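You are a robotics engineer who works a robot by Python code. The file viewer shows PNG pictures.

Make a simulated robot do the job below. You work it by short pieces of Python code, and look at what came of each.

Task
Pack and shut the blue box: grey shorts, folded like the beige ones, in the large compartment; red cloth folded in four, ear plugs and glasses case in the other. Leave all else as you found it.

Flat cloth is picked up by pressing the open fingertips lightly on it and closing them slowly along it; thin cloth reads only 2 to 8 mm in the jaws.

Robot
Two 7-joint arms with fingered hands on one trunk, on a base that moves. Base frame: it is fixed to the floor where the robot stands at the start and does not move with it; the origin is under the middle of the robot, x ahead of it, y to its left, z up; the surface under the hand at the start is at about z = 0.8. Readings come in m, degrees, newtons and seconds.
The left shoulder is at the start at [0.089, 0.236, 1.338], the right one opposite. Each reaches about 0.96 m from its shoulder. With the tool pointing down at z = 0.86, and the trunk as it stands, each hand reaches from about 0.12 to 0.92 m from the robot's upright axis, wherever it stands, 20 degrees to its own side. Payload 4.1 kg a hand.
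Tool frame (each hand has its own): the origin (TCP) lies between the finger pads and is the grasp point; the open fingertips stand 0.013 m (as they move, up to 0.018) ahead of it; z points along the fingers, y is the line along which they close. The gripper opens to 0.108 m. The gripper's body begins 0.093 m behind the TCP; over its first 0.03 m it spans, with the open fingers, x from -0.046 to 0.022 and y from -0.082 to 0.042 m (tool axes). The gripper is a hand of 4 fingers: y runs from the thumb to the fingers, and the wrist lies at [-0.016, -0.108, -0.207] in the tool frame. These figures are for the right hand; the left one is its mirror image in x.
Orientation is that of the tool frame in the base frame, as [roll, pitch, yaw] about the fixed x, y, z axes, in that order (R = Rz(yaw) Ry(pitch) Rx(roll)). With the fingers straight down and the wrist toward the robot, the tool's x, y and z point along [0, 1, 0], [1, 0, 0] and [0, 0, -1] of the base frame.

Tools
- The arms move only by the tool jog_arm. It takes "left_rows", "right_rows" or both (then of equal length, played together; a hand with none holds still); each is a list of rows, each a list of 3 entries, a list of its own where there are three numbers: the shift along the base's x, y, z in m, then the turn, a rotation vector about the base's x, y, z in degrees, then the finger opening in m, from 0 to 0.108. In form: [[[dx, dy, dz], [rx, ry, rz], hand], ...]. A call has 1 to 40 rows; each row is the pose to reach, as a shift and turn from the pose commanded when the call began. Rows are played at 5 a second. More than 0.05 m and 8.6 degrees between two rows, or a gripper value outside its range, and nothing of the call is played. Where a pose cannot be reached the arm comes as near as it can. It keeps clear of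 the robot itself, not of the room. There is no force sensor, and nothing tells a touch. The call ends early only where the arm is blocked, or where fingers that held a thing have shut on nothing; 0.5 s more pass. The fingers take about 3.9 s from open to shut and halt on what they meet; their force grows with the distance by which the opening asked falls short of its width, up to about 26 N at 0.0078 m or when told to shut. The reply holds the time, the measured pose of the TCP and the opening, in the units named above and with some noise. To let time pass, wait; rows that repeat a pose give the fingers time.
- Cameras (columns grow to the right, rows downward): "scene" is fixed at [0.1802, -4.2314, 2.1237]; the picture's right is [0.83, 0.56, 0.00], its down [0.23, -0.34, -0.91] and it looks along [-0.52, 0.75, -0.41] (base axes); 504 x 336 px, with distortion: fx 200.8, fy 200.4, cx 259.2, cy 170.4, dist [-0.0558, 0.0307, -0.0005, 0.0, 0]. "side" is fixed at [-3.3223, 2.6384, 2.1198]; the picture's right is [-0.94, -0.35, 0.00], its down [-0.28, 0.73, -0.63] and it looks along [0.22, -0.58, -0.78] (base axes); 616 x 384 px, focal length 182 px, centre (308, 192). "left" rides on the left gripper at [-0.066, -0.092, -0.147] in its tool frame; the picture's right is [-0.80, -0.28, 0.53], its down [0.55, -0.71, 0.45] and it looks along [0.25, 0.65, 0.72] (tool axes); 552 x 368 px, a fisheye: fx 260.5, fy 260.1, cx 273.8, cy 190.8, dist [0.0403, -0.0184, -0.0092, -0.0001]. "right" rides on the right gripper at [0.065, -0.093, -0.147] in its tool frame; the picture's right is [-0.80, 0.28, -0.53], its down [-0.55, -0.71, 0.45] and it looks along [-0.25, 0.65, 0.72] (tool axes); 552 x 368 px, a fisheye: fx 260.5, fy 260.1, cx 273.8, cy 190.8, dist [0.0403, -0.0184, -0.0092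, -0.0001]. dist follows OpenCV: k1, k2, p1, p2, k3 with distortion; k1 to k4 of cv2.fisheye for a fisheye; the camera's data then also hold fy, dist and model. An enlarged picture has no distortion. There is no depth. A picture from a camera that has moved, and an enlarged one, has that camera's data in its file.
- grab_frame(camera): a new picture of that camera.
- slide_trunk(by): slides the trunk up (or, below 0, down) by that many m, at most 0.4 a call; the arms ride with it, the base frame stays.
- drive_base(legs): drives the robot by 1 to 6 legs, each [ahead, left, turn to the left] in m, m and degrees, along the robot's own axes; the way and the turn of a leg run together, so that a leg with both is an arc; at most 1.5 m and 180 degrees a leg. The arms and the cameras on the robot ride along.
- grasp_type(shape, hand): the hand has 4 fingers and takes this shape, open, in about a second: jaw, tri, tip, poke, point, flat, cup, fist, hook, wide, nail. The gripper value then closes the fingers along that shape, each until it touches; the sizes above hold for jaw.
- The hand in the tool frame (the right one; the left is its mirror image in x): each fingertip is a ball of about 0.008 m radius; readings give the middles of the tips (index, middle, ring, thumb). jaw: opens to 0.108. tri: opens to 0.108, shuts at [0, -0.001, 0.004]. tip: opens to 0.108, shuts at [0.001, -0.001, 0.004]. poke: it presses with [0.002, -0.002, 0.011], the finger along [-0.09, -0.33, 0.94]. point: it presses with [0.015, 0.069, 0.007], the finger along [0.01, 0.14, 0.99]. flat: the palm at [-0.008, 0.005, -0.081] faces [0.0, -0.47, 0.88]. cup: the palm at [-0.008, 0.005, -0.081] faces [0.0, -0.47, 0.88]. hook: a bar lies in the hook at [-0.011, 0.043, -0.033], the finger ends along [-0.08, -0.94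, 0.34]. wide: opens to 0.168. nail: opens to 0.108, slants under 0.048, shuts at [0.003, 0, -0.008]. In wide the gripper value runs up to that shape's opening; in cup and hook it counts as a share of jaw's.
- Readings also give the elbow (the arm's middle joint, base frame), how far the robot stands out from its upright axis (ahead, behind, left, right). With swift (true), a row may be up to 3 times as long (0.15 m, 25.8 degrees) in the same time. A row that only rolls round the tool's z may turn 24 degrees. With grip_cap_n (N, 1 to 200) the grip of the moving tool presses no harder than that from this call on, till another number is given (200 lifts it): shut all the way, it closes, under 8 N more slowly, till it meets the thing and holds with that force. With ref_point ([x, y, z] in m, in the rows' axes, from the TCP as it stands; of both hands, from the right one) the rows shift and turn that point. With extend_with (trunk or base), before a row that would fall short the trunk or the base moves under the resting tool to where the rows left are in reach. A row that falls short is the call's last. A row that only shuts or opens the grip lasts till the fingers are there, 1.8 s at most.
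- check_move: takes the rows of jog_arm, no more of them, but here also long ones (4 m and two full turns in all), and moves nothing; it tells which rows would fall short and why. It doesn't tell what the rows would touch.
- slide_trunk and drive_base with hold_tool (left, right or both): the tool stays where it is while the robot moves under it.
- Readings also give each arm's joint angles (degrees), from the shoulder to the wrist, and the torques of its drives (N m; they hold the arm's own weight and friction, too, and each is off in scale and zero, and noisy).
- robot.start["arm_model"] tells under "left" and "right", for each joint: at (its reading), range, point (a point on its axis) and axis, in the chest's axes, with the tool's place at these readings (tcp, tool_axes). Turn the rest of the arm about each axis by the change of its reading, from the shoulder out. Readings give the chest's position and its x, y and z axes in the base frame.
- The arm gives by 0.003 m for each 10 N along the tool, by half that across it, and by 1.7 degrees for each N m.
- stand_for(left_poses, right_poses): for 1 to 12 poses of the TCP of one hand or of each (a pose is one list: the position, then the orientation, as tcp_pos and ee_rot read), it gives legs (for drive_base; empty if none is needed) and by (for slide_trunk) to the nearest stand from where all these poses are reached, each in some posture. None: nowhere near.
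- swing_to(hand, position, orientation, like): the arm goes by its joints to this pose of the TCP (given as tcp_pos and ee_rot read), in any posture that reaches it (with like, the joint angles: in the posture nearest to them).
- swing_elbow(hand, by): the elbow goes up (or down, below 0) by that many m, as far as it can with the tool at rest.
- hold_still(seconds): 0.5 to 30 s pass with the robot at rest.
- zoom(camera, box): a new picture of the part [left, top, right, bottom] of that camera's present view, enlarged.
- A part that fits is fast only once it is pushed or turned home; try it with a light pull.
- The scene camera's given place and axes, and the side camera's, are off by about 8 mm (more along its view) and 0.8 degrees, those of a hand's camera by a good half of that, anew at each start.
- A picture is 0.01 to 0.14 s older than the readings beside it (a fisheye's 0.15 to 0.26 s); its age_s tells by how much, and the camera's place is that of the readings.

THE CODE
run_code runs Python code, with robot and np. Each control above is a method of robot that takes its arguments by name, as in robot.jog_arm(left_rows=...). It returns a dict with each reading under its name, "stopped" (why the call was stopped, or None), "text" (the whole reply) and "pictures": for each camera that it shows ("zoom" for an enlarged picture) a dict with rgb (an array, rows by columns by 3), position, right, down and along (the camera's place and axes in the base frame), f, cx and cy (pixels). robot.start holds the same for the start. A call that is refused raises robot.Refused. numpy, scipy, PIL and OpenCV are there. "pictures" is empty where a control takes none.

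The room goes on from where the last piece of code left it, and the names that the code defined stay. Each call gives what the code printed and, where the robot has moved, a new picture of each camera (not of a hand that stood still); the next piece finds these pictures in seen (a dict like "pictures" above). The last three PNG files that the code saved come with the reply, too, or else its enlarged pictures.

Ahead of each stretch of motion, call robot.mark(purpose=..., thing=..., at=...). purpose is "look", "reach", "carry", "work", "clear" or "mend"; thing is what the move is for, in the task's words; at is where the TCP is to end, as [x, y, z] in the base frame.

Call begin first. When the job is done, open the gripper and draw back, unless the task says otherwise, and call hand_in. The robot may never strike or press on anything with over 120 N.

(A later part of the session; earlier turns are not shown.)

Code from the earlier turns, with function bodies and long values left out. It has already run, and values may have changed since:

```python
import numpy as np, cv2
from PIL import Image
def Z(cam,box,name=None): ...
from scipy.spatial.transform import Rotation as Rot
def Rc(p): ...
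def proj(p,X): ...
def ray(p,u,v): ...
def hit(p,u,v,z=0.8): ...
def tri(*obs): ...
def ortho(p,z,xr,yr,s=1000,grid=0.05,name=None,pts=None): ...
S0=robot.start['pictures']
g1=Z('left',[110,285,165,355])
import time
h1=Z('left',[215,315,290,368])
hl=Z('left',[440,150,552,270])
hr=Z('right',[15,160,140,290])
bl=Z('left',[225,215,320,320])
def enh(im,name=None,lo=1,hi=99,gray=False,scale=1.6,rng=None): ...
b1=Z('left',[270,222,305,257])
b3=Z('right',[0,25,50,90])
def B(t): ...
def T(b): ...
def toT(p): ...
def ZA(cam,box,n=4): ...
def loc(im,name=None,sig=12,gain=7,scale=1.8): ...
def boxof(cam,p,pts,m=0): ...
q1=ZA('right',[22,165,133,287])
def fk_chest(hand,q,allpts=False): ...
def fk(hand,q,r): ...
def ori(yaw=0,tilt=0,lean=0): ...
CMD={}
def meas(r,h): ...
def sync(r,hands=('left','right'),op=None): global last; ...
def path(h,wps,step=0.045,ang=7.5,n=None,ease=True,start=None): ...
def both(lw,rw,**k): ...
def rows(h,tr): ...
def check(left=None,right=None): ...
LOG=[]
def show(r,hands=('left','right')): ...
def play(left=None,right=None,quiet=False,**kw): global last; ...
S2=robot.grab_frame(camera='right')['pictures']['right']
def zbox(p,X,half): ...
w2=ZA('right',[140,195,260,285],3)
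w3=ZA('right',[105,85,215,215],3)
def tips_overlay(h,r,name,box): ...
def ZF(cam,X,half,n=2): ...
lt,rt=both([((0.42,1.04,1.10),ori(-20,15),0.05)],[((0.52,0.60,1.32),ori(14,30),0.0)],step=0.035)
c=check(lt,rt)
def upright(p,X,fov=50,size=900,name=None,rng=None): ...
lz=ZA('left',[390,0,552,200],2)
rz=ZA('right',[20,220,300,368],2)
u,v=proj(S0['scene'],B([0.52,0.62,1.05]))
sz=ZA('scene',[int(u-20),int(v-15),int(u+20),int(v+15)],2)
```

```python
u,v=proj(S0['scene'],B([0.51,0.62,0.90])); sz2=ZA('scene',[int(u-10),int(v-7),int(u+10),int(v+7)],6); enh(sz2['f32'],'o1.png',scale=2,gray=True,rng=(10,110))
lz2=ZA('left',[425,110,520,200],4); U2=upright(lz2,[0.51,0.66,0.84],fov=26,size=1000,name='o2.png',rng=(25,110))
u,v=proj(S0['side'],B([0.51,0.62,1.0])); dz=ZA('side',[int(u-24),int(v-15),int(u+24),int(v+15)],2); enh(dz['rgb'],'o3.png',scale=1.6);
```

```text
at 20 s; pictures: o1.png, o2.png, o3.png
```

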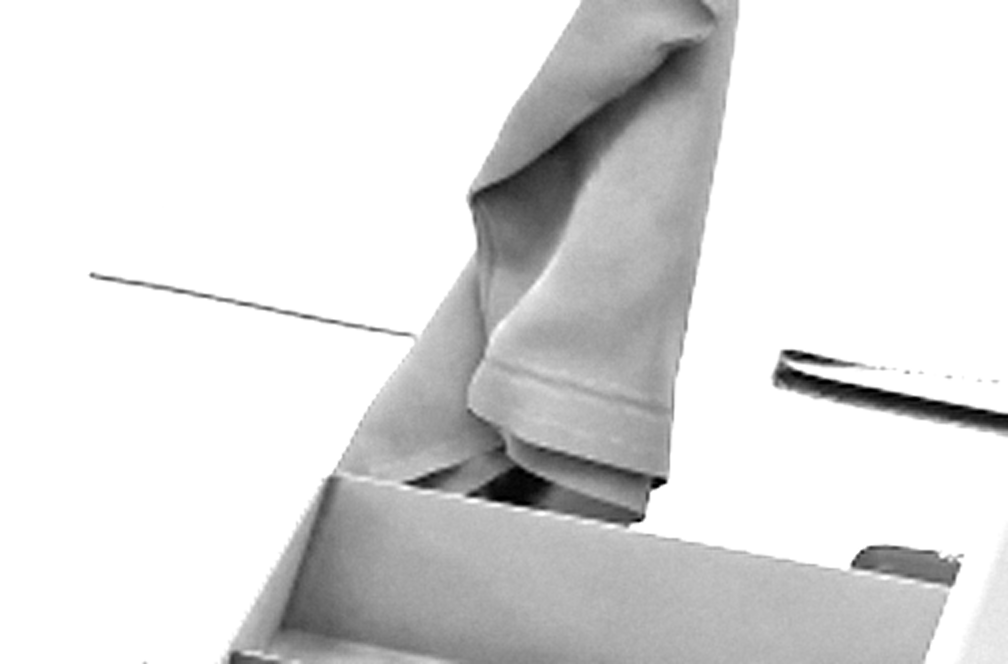

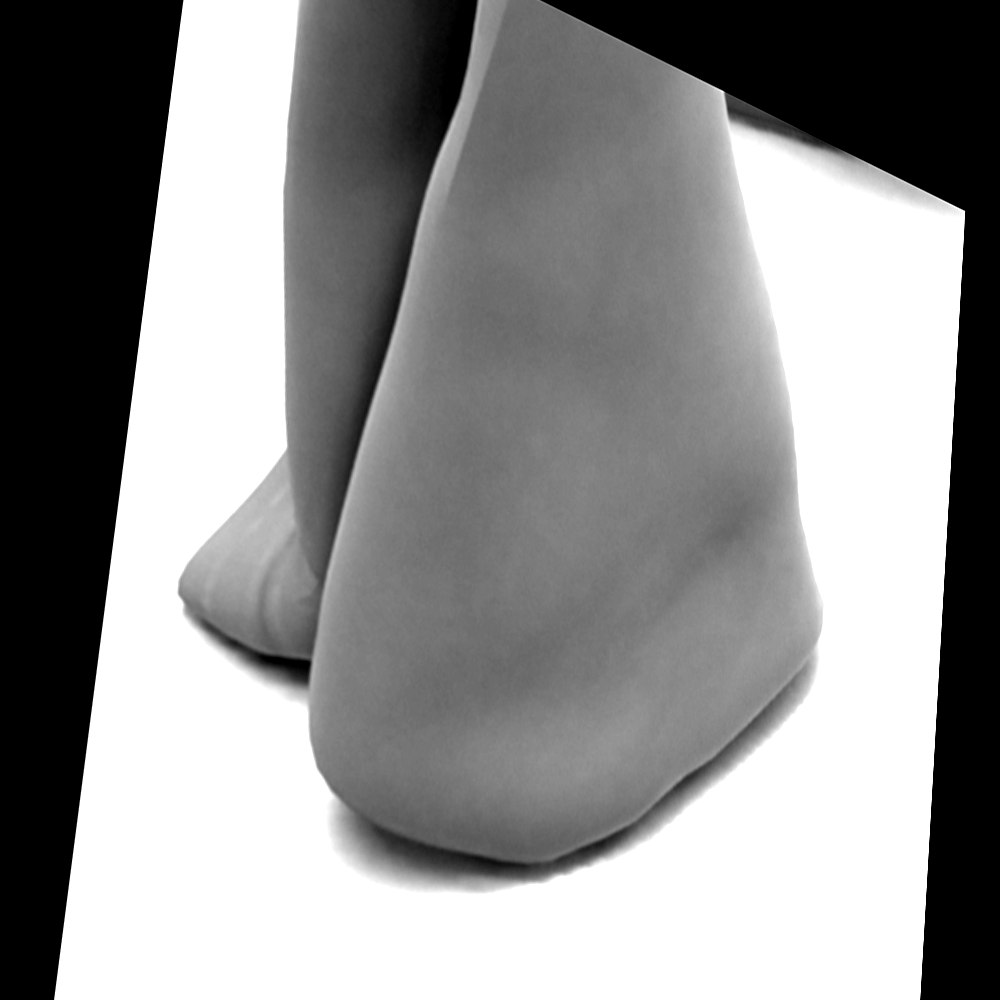

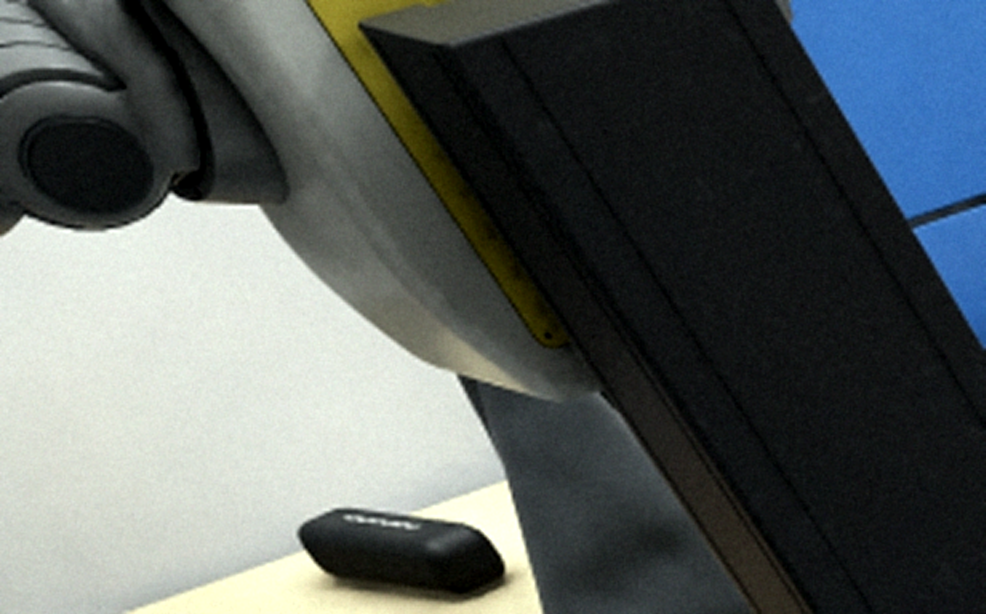

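```python
for nm,(u,v) in {'corner':(180,592),'side':(308,658),'waistup':(286,450),'leg_l':(330,790),'leg_n':(540,862),'leg_r':(820,650)}.items():
    print(nm,hit(U2,u,v,0.805).round(3),hit(U2,u,v,0.82).round(3))
RZ=toT(rz)
print('leg',hit(RZ,340/1.8,797/1.8,0.81).round(3),hit(RZ,253/1.8,665/1.8,0.81).round(3))
SZ=toT(sz2)
for nm,(u,v) in {'c1':(470,405),'f1':(668,480),'f2':(505,450),'f3':(645,515)}.items():
    d_=ray(SZ,u/2,v/2); print(nm,[(SZ['position']+d_*(vv-SZ['position'][1])/d_[1]).round(3) for vv in (0.58,0.66)])
print('hand',[(toT(sz)['position']+ray(toT(sz),595/2,112/2)*(0.6-SZ['position'][1])/ray(toT(sz),595/2,112/2)[1]).round(3)])
```

```text
corner [0.585 0.706 0.805] [0.574 0.718 0.82 ]
side [0.54  0.708 0.805] [0.531 0.719 0.82 ]
waistup [0.597 0.642 0.805] [0.586 0.656 0.82 ]
leg_l [0.508 0.742 0.805] [0.5   0.753 0.82 ]
leg_n [0.452 0.734 0.805] [0.445 0.744 0.82 ]
leg_r [0.426 0.632 0.805] [0.421 0.646 0.82 ]
leg [0.429 0.623 0.81 ] [0.442 0.711 0.81 ]
c1 [array([0.494, 0.58 , 0.859]), array([0.491, 0.66 , 0.838])]
f1 [array([0.604, 0.58 , 0.834]), array([0.602, 0.66 , 0.813])]
f2 [array([0.519, 0.58 , 0.835]), array([0.516, 0.66 , 0.813])]
f3 [array([0.598, 0.58 , 0.81 ]), array([0.597, 0.66 , 0.787])]
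hand [array([0.516, 0.6  , 1.267])]
at 20 s; pictures: none, as the robot has not moved
```

```python
lt=path('left',[((0.52,0.90,0.97),ori(-60,25),0.045),((0.57,0.785,0.875),ori(-82,28),0.04)],step=0.04)
c=check(lt)
if 'every row' in c['text']:
    robot.mark(purpose='reach',thing='grey shorts',at=B([0.57,0.695,0.825]).tolist())
    r=play(lt)
    print(r['left_fingertips'])
    SL=robot.grab_frame(camera='left')['pictures']['left']
    lz3=ZA('left',zbox(SL,[0.57,0.69,0.82],90),2); enh(lz3['rgb'],'o1.png',gray=True,rng=(20,130),scale=1.8)
```

```text
CHECK every row is in reach
left fingertips at the last pose, as now bent (base frame): [[0.651, 0.679, 0.888], [0.671, 0.679, 0.888], [0.687, 0.681, 0.892], [0.663, 0.737, 0.858]]
left T [0.5684 0.7836 0.8756] err [-0.0016 -0.0014  0.0006] rot err 0.2 w 0.0405 q [69.6, 33.5, -115.8, 68.1, 37.8, 35.5, 36.2] tq [23.36, 7.85, 7.61, -0.51, 0.21, 1.11, 0.06] elbow [0.34 1.13 1.23]
t 23.1 stopped None
[[-0.0091, 0.0286, 0.0044], [0.0101, 0.0269, 0.0033], [0.0268, 0.0288, -0.0002], [0.0016, -0.0269, 0.0026]]
at 23 s; pictures: scene, left, side, o1.png
```

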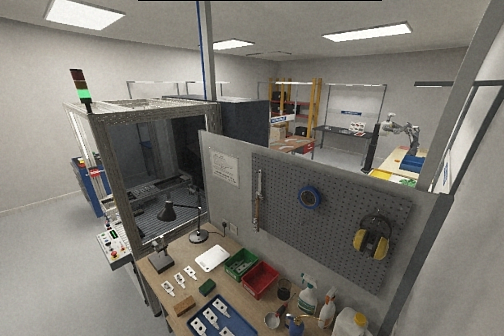

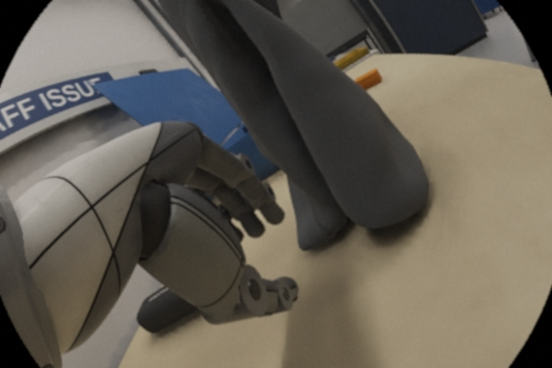

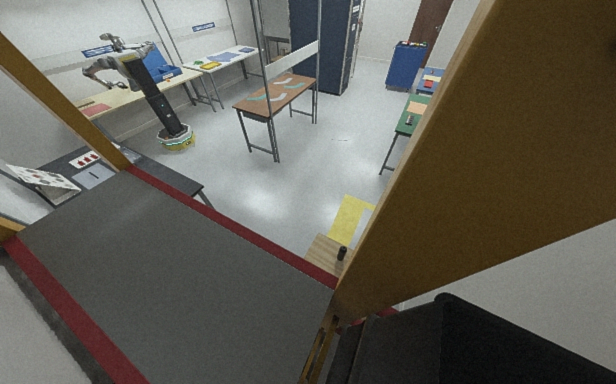

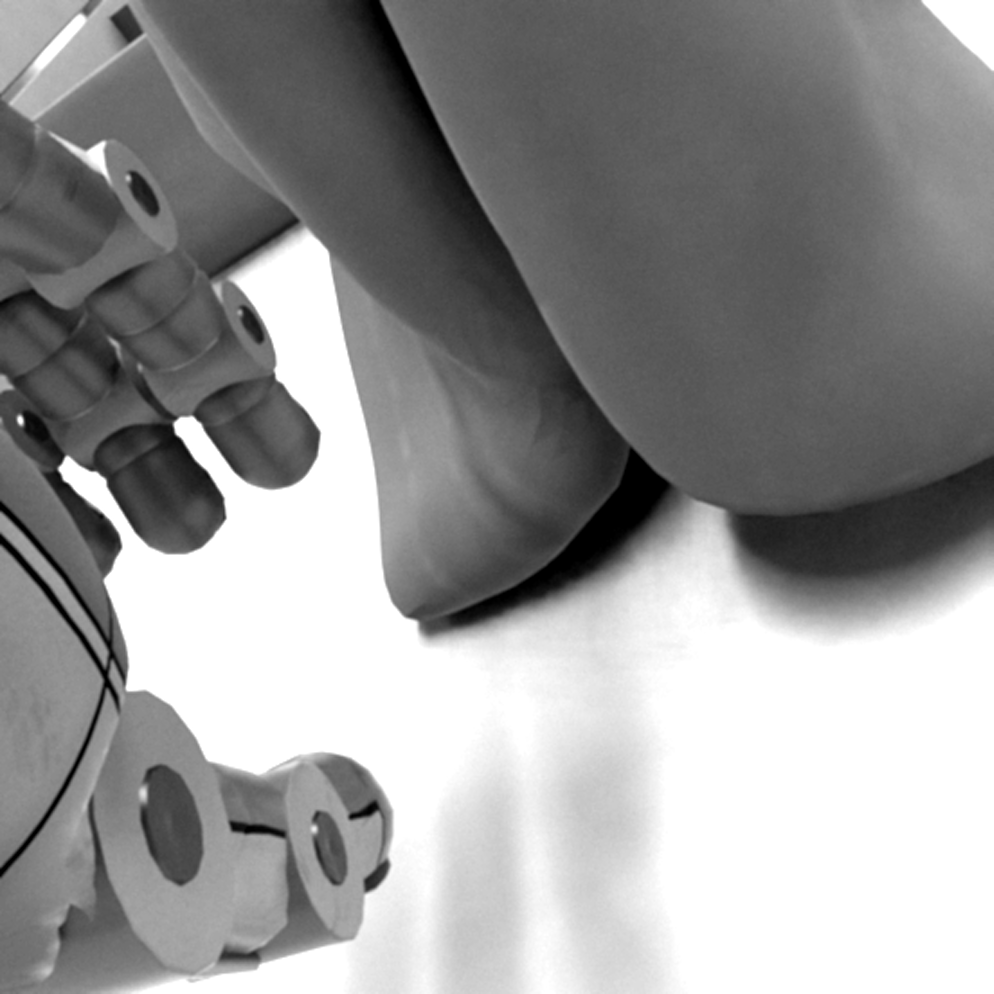

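```python
L3=toT(lz3)
print('tip',tri((L3,405/1.8,612/1.8),(U2,180,592)))
print('band',tri((L3,555/1.8,548/1.8),(U2,272,652)))
print('stitch',tri((L3,452/1.8,605/1.8),(U2,210,617)))
# waist edge: epipolar search
def curve_match(pa,ua,va,pb,polyb):
    best=None
    polyb=np.array(polyb,float)
    for i in range(len(polyb)-1):
        for s in np.linspace(0,1,40):
            q=polyb[i]*(1-s)+polyb[i+1]*s
            X,res=tri((pa,ua,va),(pb,*q))
            if best is None or res[0]<best[1]: best=(X,res[0],q)
    return best
for q in [(200,555),(240,505),(285,450)]:
    print(q,curve_match(U2,*q,L3,np.array([(400,608),(385,570),(375,470),(350,360),(330,255)])/1.8))
U3=upright(lz3,[0.57,0.69,0.83],fov=36,size=1000,name='o1.png',rng=(20,125))
tips_overlay('left',last,'o2.png',[205,175,325,325]);
```

```text
tip (array([0.5996, 0.6942, 0.7915]), array([0.0036, 0.0036]))
band (array([0.5581, 0.7032, 0.7964]), array([0.0023, 0.0023]))
stitch (array([0.5891, 0.6941, 0.7871]), array([0.0036, 0.0036]))
(200, 555) (array([0.6161, 0.6652, 0.7733]), np.float64(0.0019), array([222.22222222, 337.77777778]))
(240, 505) (array([0.6448, 0.6109, 0.7375]), np.float64(0.0), array([221.15384615, 335.07122507]))
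(285, 450) (array([0.6671, 0.5585, 0.7144]), np.float64(0.0), array([214.52991453, 318.29059829]))
at 23 s; pictures: o1.png, o2.png
```

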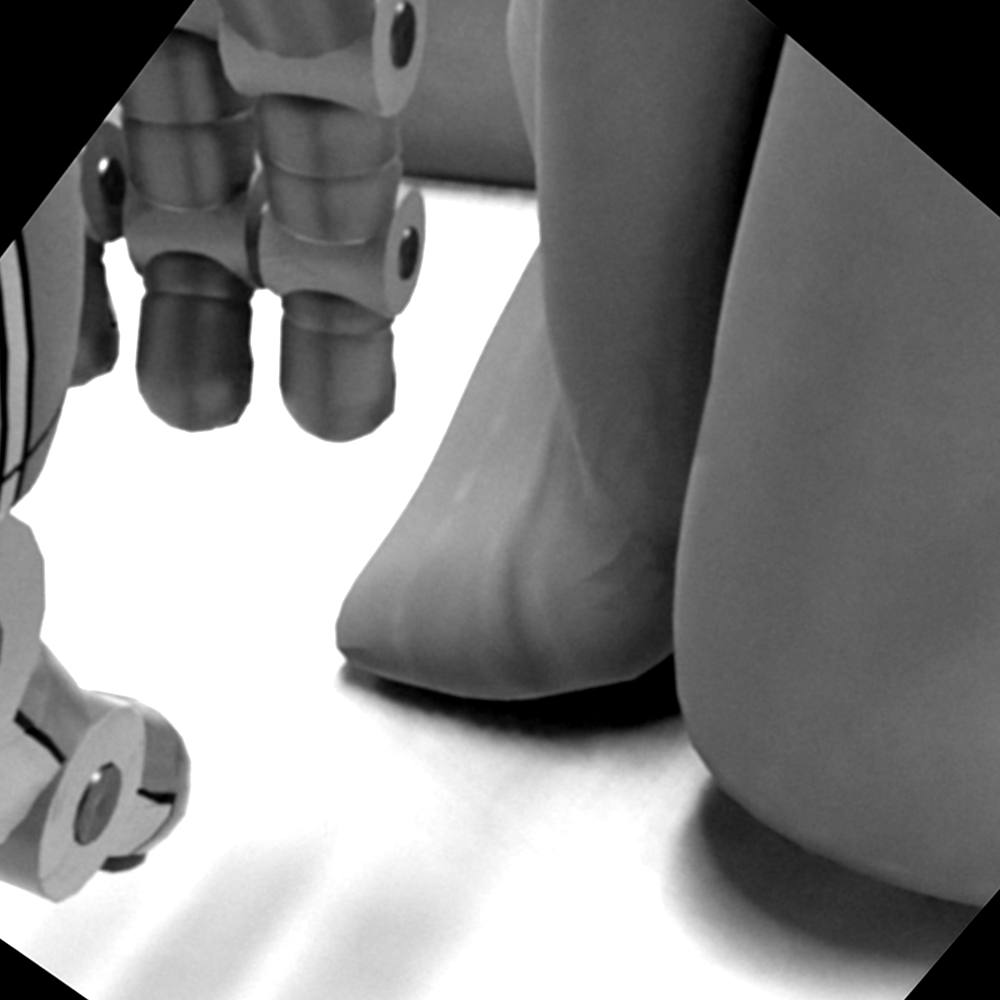

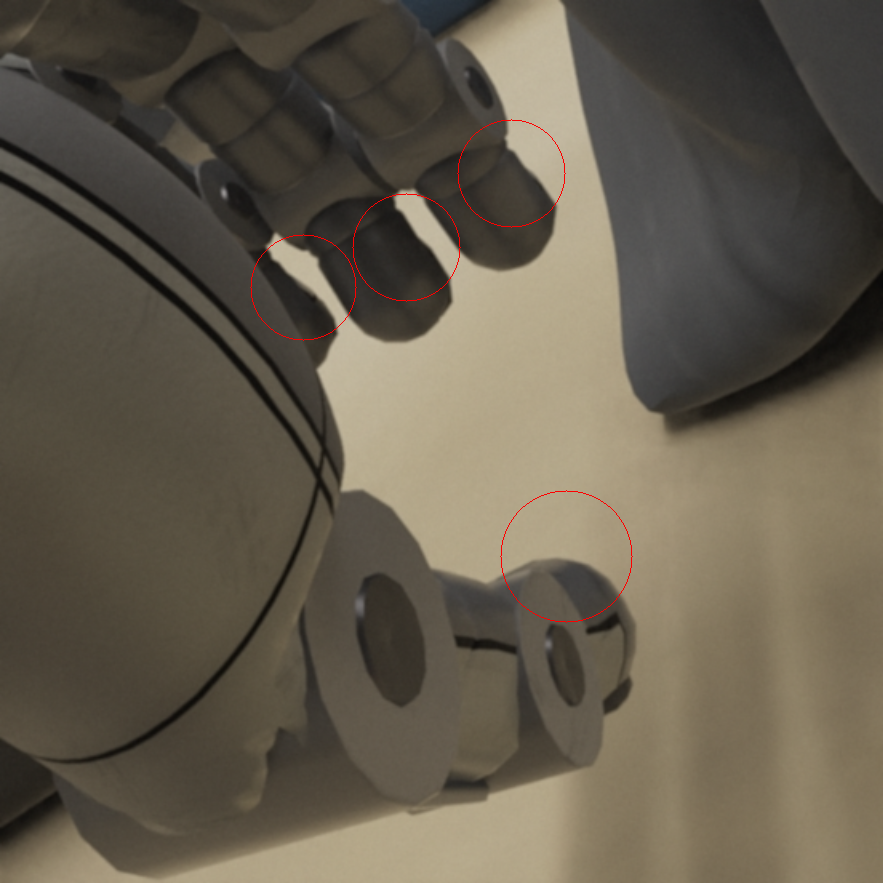

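```python
from scipy.optimize import least_squares
def corr(p,x):
    q=dict(p); M=Rc(p).T
    q['position']=np.array(p['position'])+M@x[:3]
    M2=M@Rot.from_rotvec(x[3:6]).as_matrix()
    q['right'],q['down'],q['along']=M2[:,0],M2[:,1],M2[:,2]
    return q
tl=tips_overlay('left',last,'o2.png',[205,175,325,325])
# fingertip observations in camera frame (nominal)
def camframe(p,X): return Rc(p)@(X-p['position'])
pT,R=meas(last,'left')
TIPS=[]
for t,uv in zip([last['left_fingertips'][i] for i in (0,1,3)],[(502,218),(397,287),(570,625)]):
    TIPS.append(('l',tl,B(pT+R@np.array(t)),np.array(uv)/1.6))
r1=LOG[0]; pT,R=meas(r1,'right')
# same zoom box was used for the right overlay
trp=dict(Z('right',[225,175,345,325])); 
for k in ('position','right','down','along'): trp[k]=S2[k]
for t,uv in zip([r1['right_fingertips'][i] for i in (0,1,3)],[(378,148),(478,219),(288,652)]):
    TIPS.append(('r',trp,B(pT+R@np.array(t)),np.array(uv)/1.6))
TR=[
 [('l',hl,1046/2,702/2),('r',hr,574/2,820/2),('r',w2,647/2,771/2),('r',q1,586/2.2,953/2.2)],
 [('l',hl,475/2,779/2),('r',hr,270/2,541/2),('r',w3,262/2,800/2)],
 [('l',hl,184/2,447/2),('r',hr,751/2,266/2),('l',h1,233,184)],
 [('l',hl,457/2,548/2),('r',hr,410/2,327/2),('r',w3,803/2,172/2)],
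 [('l',b1,383/1.6,300/1.6),('r',b3,377/1.6,714/1.6),('l',g1,408,93)],
 [('l',b1,537/1.6,319/1.6),('r',b3,402/1.6,758/1.6),('l',g1,452,103)],
 [('l',bl,177,61),('r',b3,346/1.6,626/1.6),('l',g1,345,42)],
 [('l',b1,47/1.6,264/1.6),('r',b3,375/1.6,654/1.6),('l',g1,372,35)],
 [('l',lz3,405/1.8,612/1.8),('l',lz2,*proj(lz2,B(U2['position']+ray(U2,180,592))))],
]
def resid(x):
    out=list(x[[0,1,2,6,7,8]]/0.004)+list(x[[3,4,5,9,10,11]]/np.radians(0.4))
    X={'l':x[:6],'r':x[6:]}
    for c,p,Xw,uv in TIPS:
        q=corr(p,X[c]); out+=list(np.cross(Xw-q['position'],ray(q,*uv))/0.0012)
    for tr_ in TR:
        obs=[(corr(p,X[c]),u,v) for c,p,u,v in tr_]
        A=np.zeros((3,3)); b=np.zeros(3)
        for p,u,v in obs:
            d=ray(p,u,v); M=np.eye(3)-np.outer(d,d); A+=M; b+=M@p['position']
        Xw=np.linalg.solve(A,b)
        for p,u,v in obs: out+=list(np.cross(Xw-p['position'],ray(p,u,v))/0.001)
    return np.array(out)
sol=least_squares(resid,np.zeros(12),x_scale=0.005,loss='soft_l1'); CAL={'left':sol.x[:6],'right':sol.x[6:]}
print((sol.x.reshape(2,6)*[1000,1000,1000,57.3,57.3,57.3]).round(2))
def CT(p,cam): return toT(corr(p,CAL[cam]))
for tr_ in TR: print(tri(*[(CT(p,'left' if c=='l' else 'right'),u,v) for c,p,u,v in tr_]))
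```

```text
[[ 0.54 -4.87  6.57  0.19  0.1  -0.1 ]
 [ 0.17 -0.32  0.32  0.22 -0.02  0.18]]
(array([0.3956, 0.6424, 0.8145]), array([0.0004, 0.0001, 0.0008, 0.0006]))
(array([0.4357, 0.788 , 0.81  ]), array([0.0003, 0.0008, 0.0006]))
(array([0.6104, 0.7604, 0.8138]), array([0.0004, 0.0008, 0.0007]))
(array([0.4988, 0.7666, 0.9187]), array([0.0005, 0.0007, 0.0005]))
(array([0.8281, 1.2296, 0.8237]), array([0.0004, 0.0005, 0.0004]))
(array([0.8152, 1.2037, 0.8035]), array([0.    , 0.0003, 0.0003]))
(array([0.8974, 1.3299, 0.8222]), array([0.0001, 0.0001, 0.0001]))
(array([0.902 , 1.3175, 0.8072]), array([0.0009, 0.0005, 0.0005]))
(array([0.5934, 0.6994, 0.8049]), array([0.0007, 0.0007]))
at 23 s; pictures: o2.png
```

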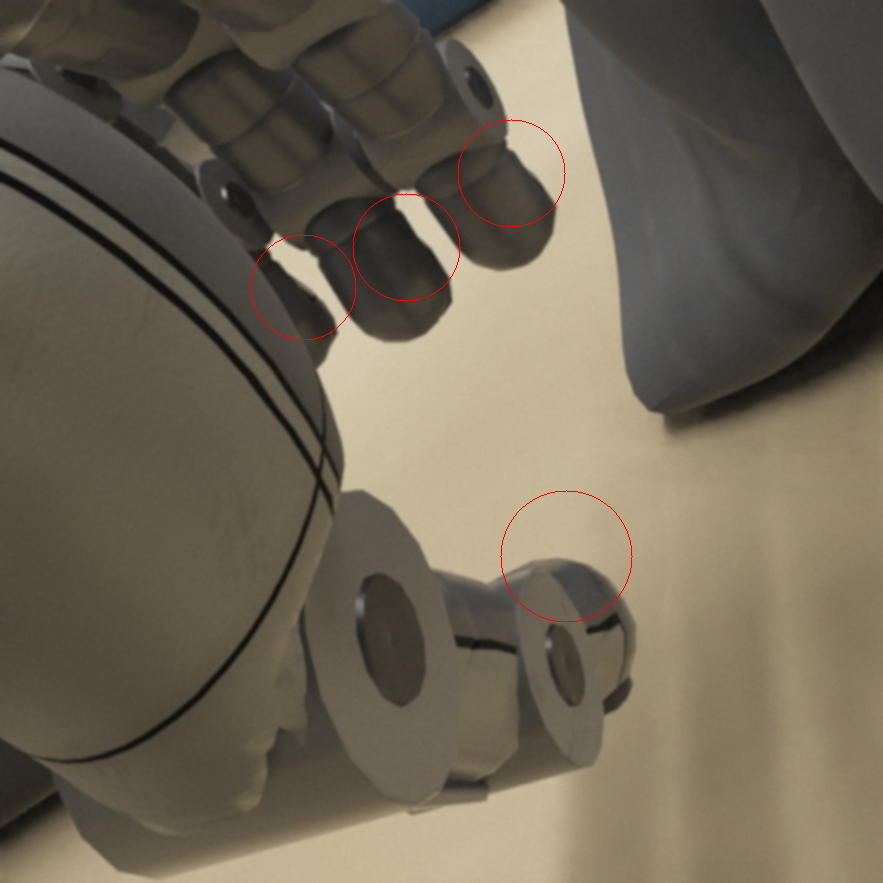

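```python
L3=CT(lz3,'left'); L2=CT(lz2,'left')
def u2(u,v): return proj(lz2,B(U2['position']+ray(U2,u,v)))
def u3(u,v): return proj(lz3,B(U3['position']+ray(U3,u,v)))
edge3=[u3(*q) for q in [(345,655),(337,625),(345,595),(400,520),(440,455),(490,335),(540,240)]]
for q in [(180,592),(190,565),(215,535),(240,505),(285,450)]:
    print(q,curve_match(L2,*u2(*q),L3,edge3))
band3=[u3(*q) for q in [(540,690),(520,630),(512,570),(530,500),(555,420)]]
for q in [(272,652),(258,620),(262,590),(285,555)]:
    print('band',q,curve_match(L2,*u2(*q),L3,band3))
for q in [(345,655),(420,685),(510,698),(630,678),(675,650)]: print(q,hit(L3,*u3(*q),0.807).round(3))
```

```text
(180, 592) (array([0.5938, 0.6984, 0.8031]), np.float64(0.0), array([228.45944419, 341.86264175]))
(190, 565) (array([0.6019, 0.6844, 0.7983]), np.float64(0.0), array([219.20780664, 334.69770893]))
(215, 535) (array([0.6131, 0.6604, 0.7861]), np.float64(0.0), array([215.35362994, 327.09090237]))
(240, 505) (array([0.6205, 0.6395, 0.779 ]), np.float64(0.0), array([212.32540535, 314.97588037]))
(285, 450) (array([0.606 , 0.6333, 0.8031]), np.float64(0.0), array([209.01679264, 262.02527398]))
band (272, 652) (array([0.5506, 0.7121, 0.8145]), np.float64(0.0), array([310.20234454, 299.13656459]))
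band (258, 620) (array([0.5537, 0.7128, 0.8253]), np.float64(0.0), array([286.71563057, 283.7032595 ]))
band (262, 590) (array([0.5571, 0.7062, 0.8289]), np.float64(0.0), array([272.36666563, 269.91000555]))
band (285, 555) (array([0.563 , 0.6886, 0.8247]), np.float64(0.0), array([263.12558266, 257.48034377]))
(345, 655) [0.59  0.705 0.807]
(420, 685) [0.574 0.709 0.807]
(510, 698) [0.557 0.707 0.807]
(630, 678) [0.539 0.694 0.807]
(675, 650) [0.534 0.682 0.807]
at 23 s; pictures: none, as the robot has not moved
```

```python
robot.mark(purpose='reach',thing='grey shorts',at=B([0.576,0.694,0.816]).tolist())
Q=ori(-86,12)
lt=path('left',[((0.577,0.708,0.858),ori(-86,16),0.044),((0.577,0.696,0.8185),Q,0.044)],step=0.03)
lt+=[[np.array([0.577,0.696,0.8175]),Q,0.036],[np.array([0.577,0.696,0.816]),Q,0.028],[np.array([0.577,0.696,0.815]),Q,0.02],[np.array([0.577,0.696,0.815]),Q,0.0]]
r=play(lt); print(r['left_fingertips'])
p=Z('left',[200,130,400,340])
```

```text
left T [0.5762 0.6954 0.8155] err [-0.0008 -0.0006  0.0005] rot err 0.4 w 0.0044 q [73.1, 12.6, -129.1, 44.9, 29.4, 34.6, 57.6] tq [23.84, 6.14, 5.27, -2.13, 0.62, 0.68, 0.02] elbow [0.35 1.   1.2 ]
t 27.0 stopped None
[[-0.0073, 0.0123, 0.0043], [0.0104, 0.0057, 0.0019], [0.0266, 0.0067, -0.0006], [-0.0044, 0.0033, -0.0013]]
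at 27 s; pictures: scene, left, side, 111_zoom.png
```

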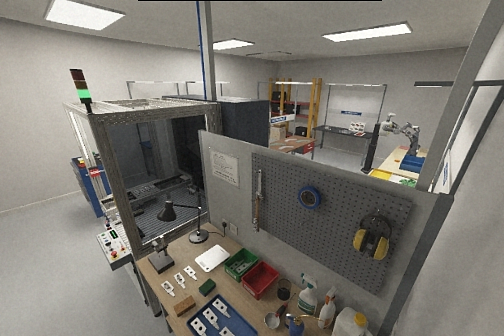

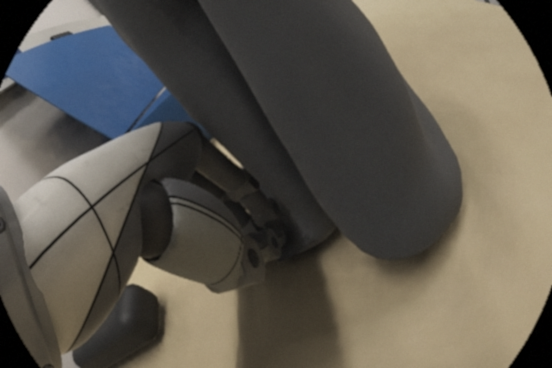

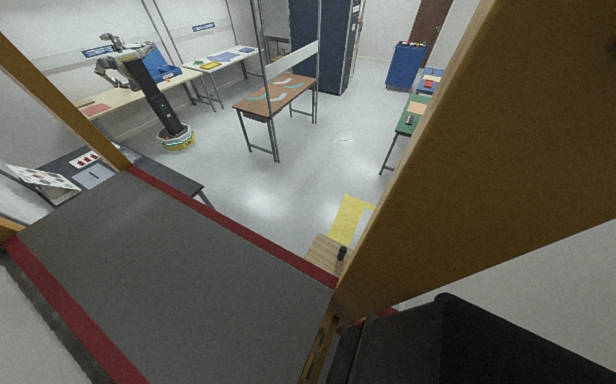

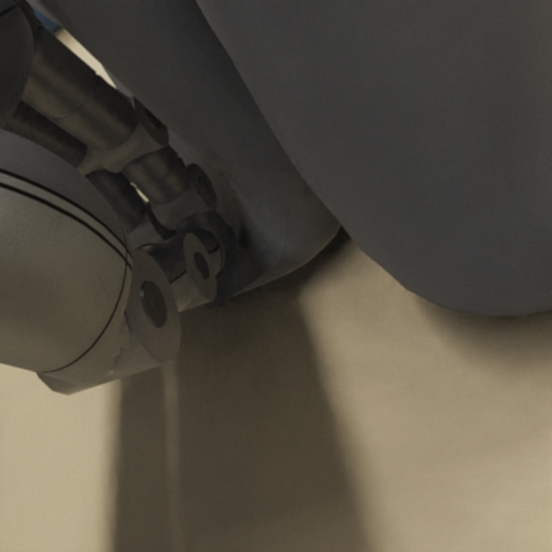

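```python
p=ZA('left',[235,180,345,290],3); enh(p['f32'],'o1.png',rng=(15,95),scale=1.8)
u,v=proj(S0['side'],B([0.58,0.70,0.84])); dz=ZA('side',[int(u-12),int(v-8),int(u+12),int(v+8)],3); enh(dz['rgb'],'o2.png',scale=1.6);
rz=ZA('right',[20,220,300,368],1); enh(rz['rgb'],'o3.png',gray=True,rng=(20,170),scale=1.8);
```

```text
at 29 s; pictures: o1.png, o2.png, o3.png
```

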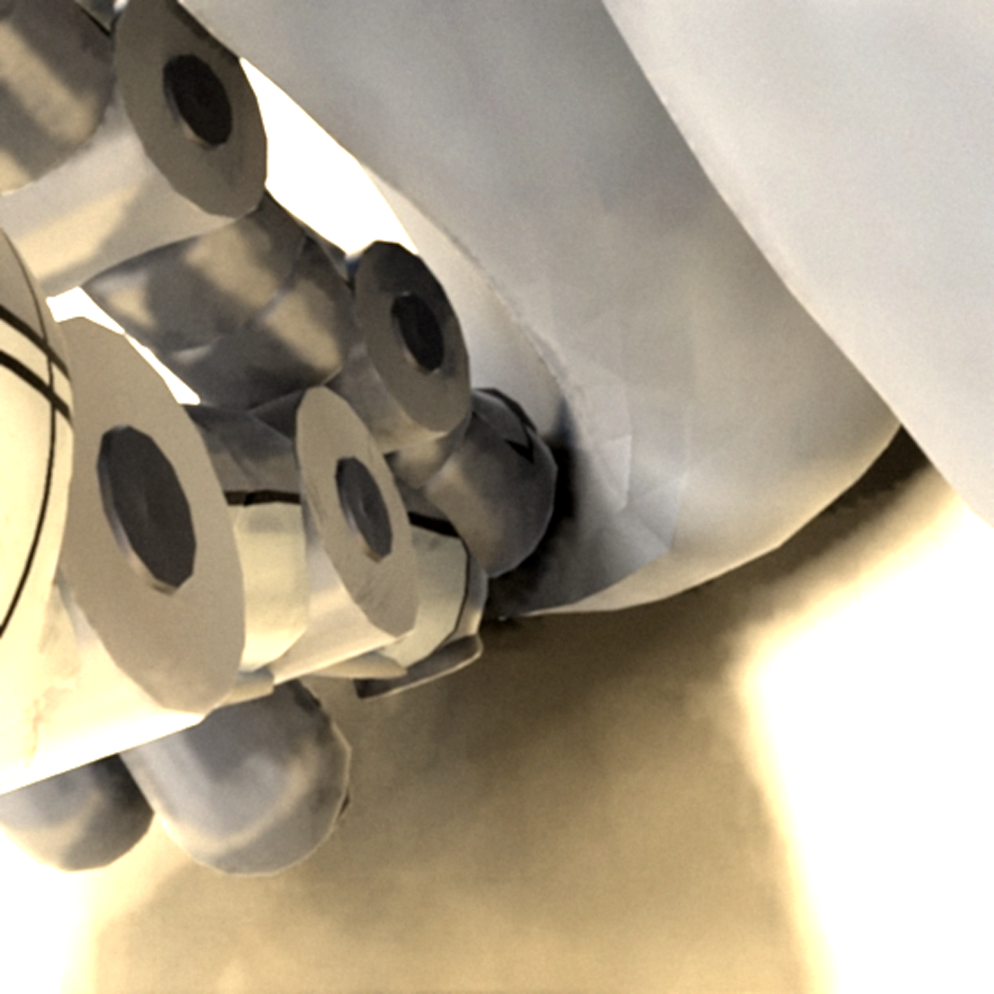

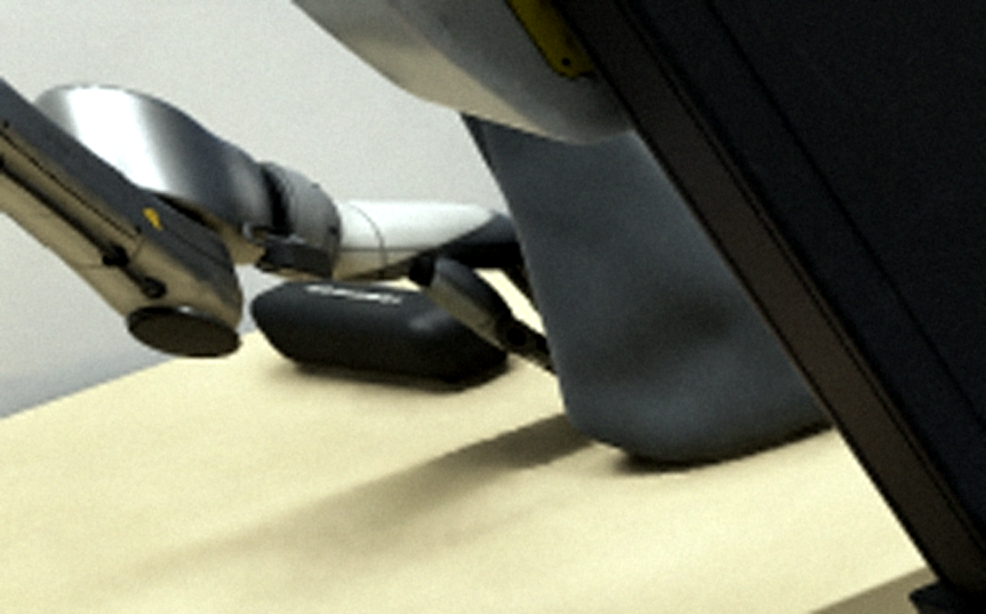

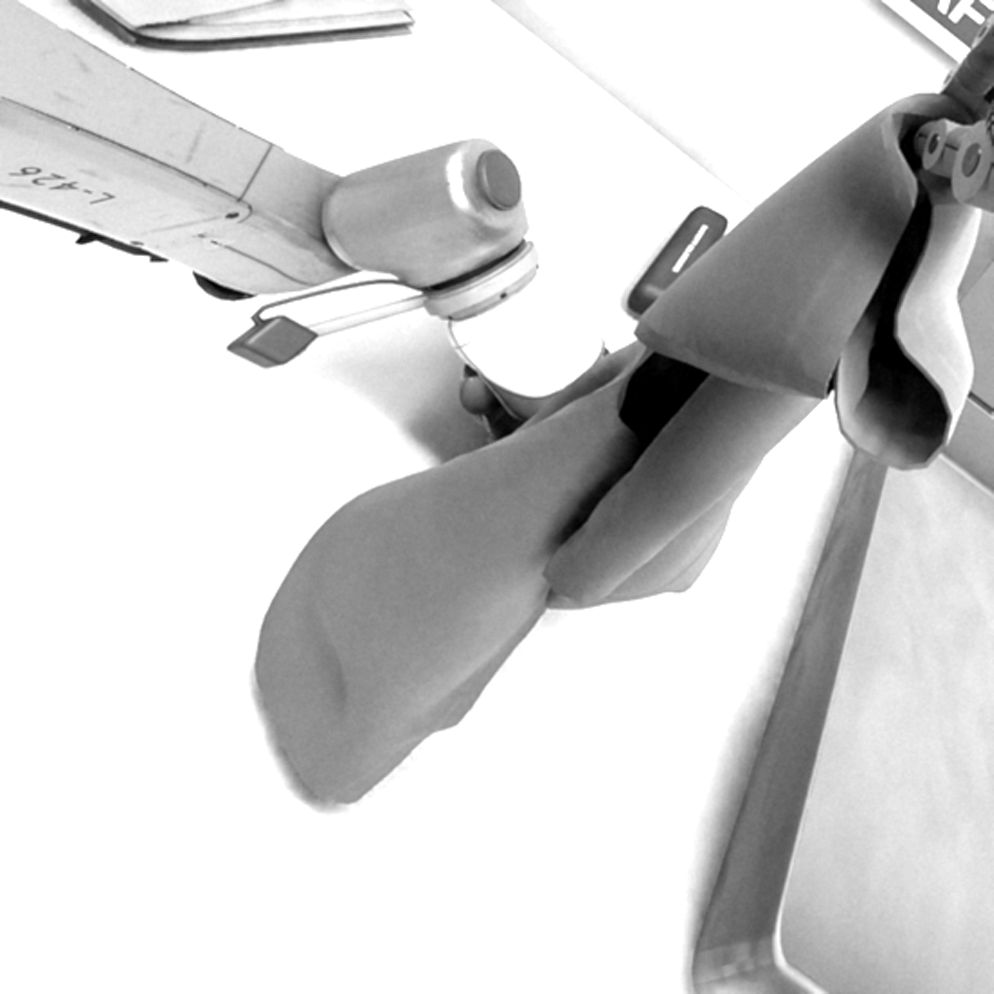

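```python
lt=path('left',[((0.577,0.73,0.84),None,0.02),((0.56,0.85,0.93),ori(-70,15),0.04),((0.44,1.20,1.10),ori(-40,15),0.045)],step=0.045)
rt=path('right',[((0.52,0.62,1.44),ori(30,32),0.0),((0.57,0.78,1.48),ori(70,32),0.0),((0.63,0.88,1.47),ori(100,30),0.0)],step=0.03,ang=5)
rt=[list(CMD['right'])]*3+rt
n=max(len(lt),len(rt)); lt=lt+[lt[-1]]*(n-len(lt)); print(n)
c=check(lt,rt)
if 'every row' in c['text']:
    robot.mark(purpose='mend',thing='grey shorts',at=B([0.63,0.88,1.47]).tolist())
    r=play(lt,rt)
```

```text
24
CHECK right hand would fall short: row 24 (row 24: the arm is stretched; short by 0.009 m and 2.0 degrees; the last pose is in reach with the trunk moved by 0.05 m; with extend_with the robot looks for a place from which the rows are in reach)
left fingertips at the last pose, as now bent (base frame): [[0.579, 1.124, 1.097], [0.583, 1.151, 1.1], [0.601, 1.156, 1.101], [0.582, 1.132, 1.099]]
right fingertips at the last pose, as now bent (base frame): [[0.728, 0.812, 1.474], [0.742, 0.806, 1.471], [0.758, 0.801, 1.473], [0.728, 0.795, 1.47]]
at 29 s; pictures: scene, side
```

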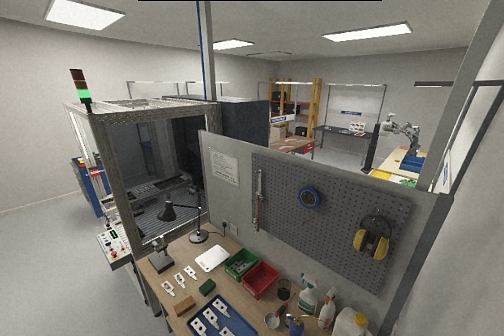

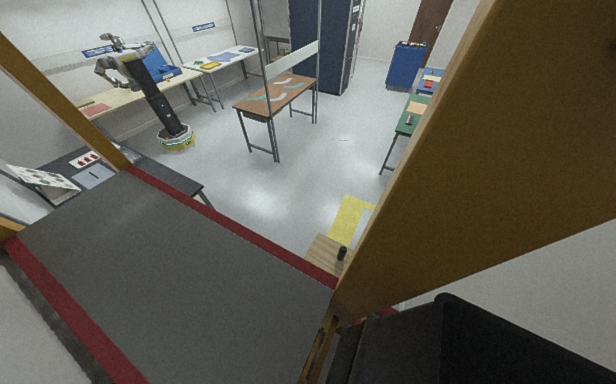

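```python
rt=path('right',[((0.52,0.62,1.44),ori(30,36),0.0),((0.56,0.77,1.475),ori(65,42),0.0),((0.61,0.87,1.465),ori(95,45),0.0)],step=0.03,ang=5)
rt=[list(CMD['right'])]*3+rt
n=len(rt); lt=(lt+[lt[-1]]*n)[:n]; print(n)
c=check(lt,rt)
if 'every row' in c['text']:
    robot.mark(purpose='mend',thing='grey shorts',at=B([0.61,0.87,1.465]).tolist())
    r=play(lt,rt)
    time.sleep(1.0)
    SL=robot.grab_frame(camera='left')['pictures']['left']
    u,v=proj(S0['scene'],B([0.61,0.87,1.17])); sz=ZA('scene',[int(u-22),int(v-15),int(u+22),int(v+15)],1); enh(sz['rgb'],'o3.png',scale=2,gray=True,rng=(10,150));
    lz=ZA('left',zbox(SL,[0.61,0.87,1.0],110),1); U1=upright(lz,[0.61,0.87,1.0],fov=60,size=1000,name='o1.png',rng=(20,125))
```

```text
23
CHECK every row is in reach
left fingertips at the last pose, as now bent (base frame): [[0.579, 1.124, 1.097], [0.583, 1.151, 1.1], [0.601, 1.156, 1.101], [0.582, 1.132, 1.099]]
right fingertips at the last pose, as now bent (base frame): [[0.709, 0.803, 1.473], [0.721, 0.797, 1.468], [0.737, 0.791, 1.468], [0.707, 0.788, 1.465]]
left T [0.4388 1.1997 1.101 ] err [-0.0012 -0.0003  0.001 ] rot err 0.1 w 0.0437 q [88.6, 104.3, -125.2, 113.6, 5.7, 15.9, 73.9] tq [11.03, 3.29, 9.14, -0.11, 0.44, 0.36, -0.07] elbow [0.03 1.38 1.44]
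right T [0.6092 0.8704 1.4652] err [-0.0008  0.0004  0.0002] rot err 0.1 w 0.0035 q [88.7, 27.7, -27.1, 60.3, 123.4, -68.3, -41.7] tq [32.01, 11.64, 7.37, 4.4, 0.61, 1.99, 0.04] elbow [0.37 0.5  1.38]
t 35.3 stopped None
at 37 s; pictures: scene, right, left, side, o3.png, o1.png
```

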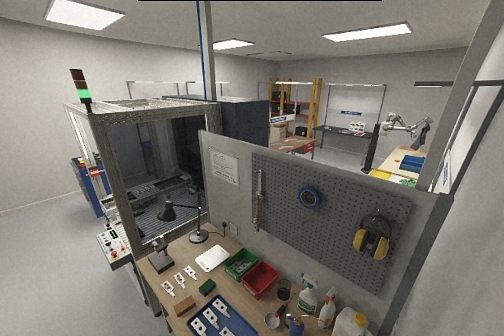

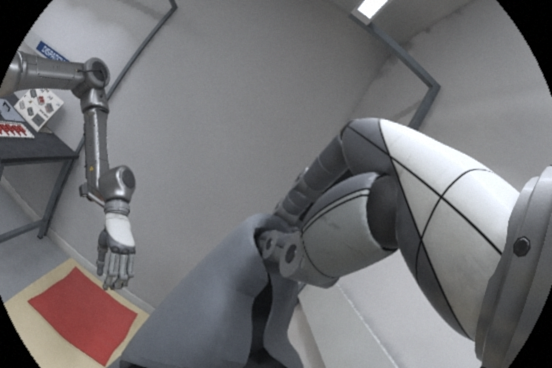

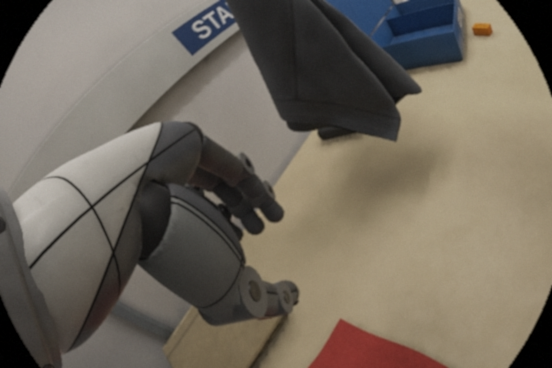

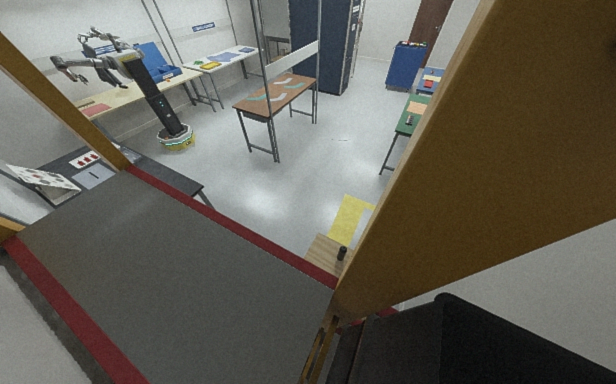

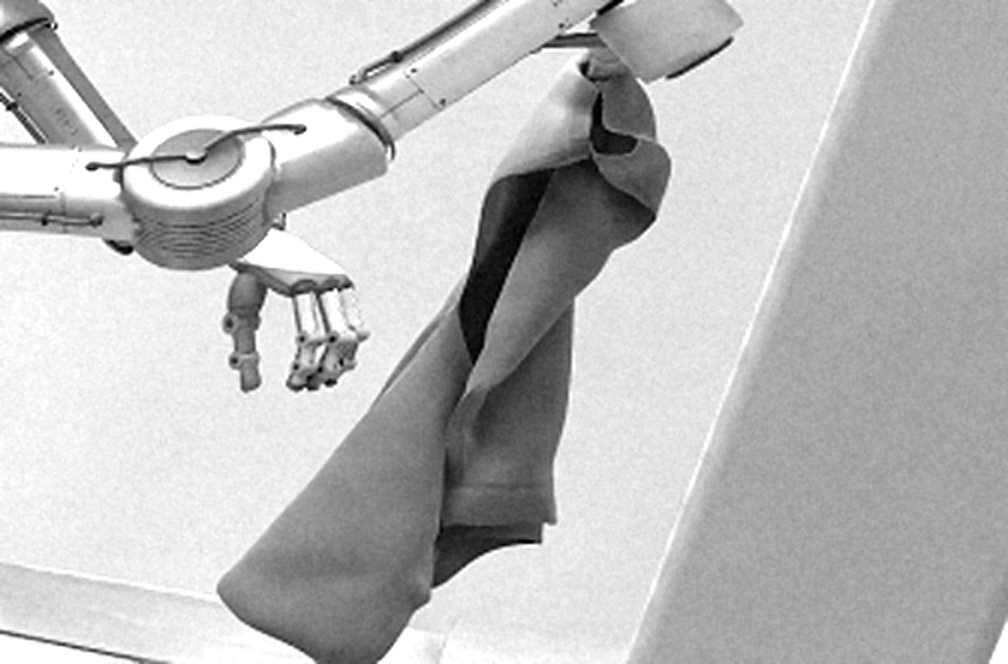

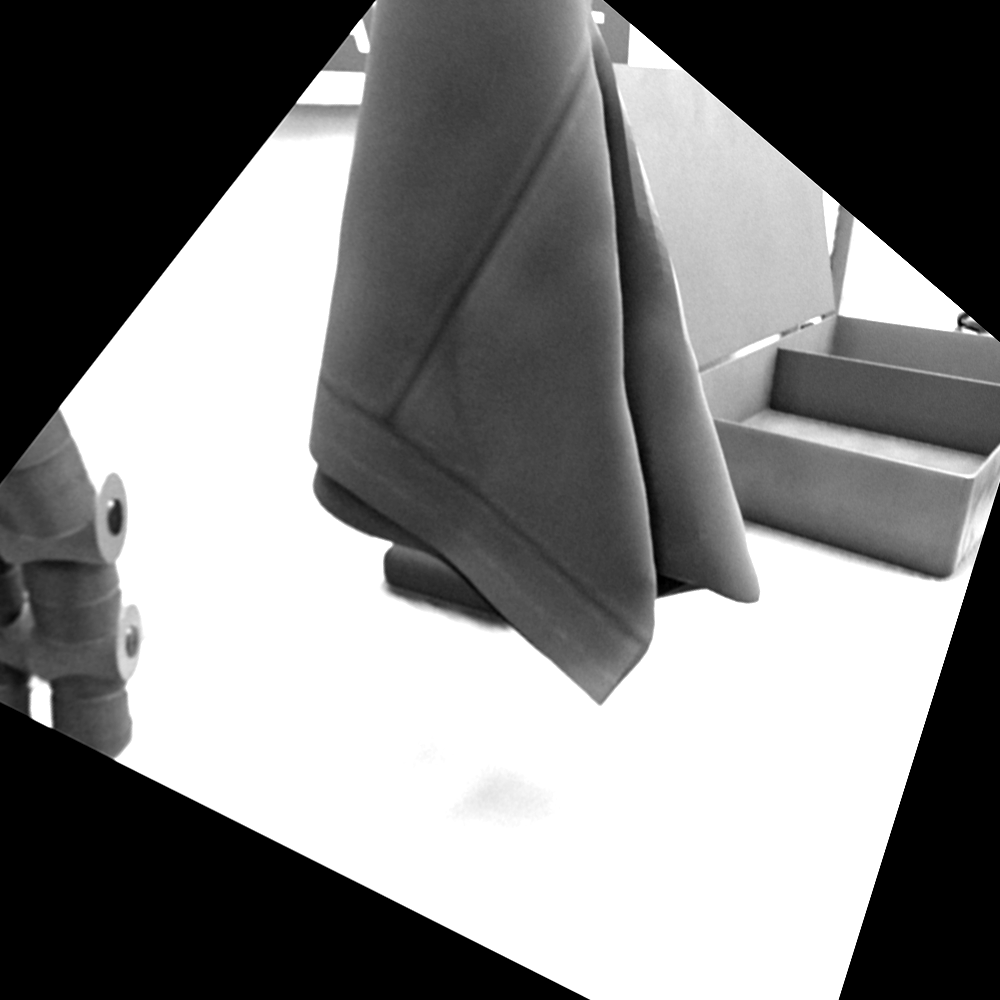

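```python
lzA=ZA('left',[275,40,430,160],2); LA=CT(lzA,'left'); enh(lzA['rgb'],'o1.png',gray=True,rng=(20,125),scale=1.8)
u,v=proj(S0['side'],B([0.58,0.90,1.02])); dz=ZA('side',[int(u-24),int(v-15),int(u+24),int(v+15)],2); enh(dz['rgb'],'o2.png',scale=1.6)
u,v=proj(S0['scene'],B([0.6,0.87,1.02])); sz=ZA('scene',[int(u-12),int(v-8),int(u+12),int(v+8)],3); enh(sz['rgb'],'o3.png',scale=2,gray=True,rng=(10,130));
d_=ray(U1,600,704); print([ (U1['position']+d_*t).round(3) for t in (0.35,0.4,0.45,0.5)])
```

```text
[array([0.448, 0.999, 1.006]), array([0.469, 0.966, 0.975]), array([0.491, 0.932, 0.945]), array([0.512, 0.899, 0.914])]
at 42 s; pictures: o1.png, o2.png, o3.png
```

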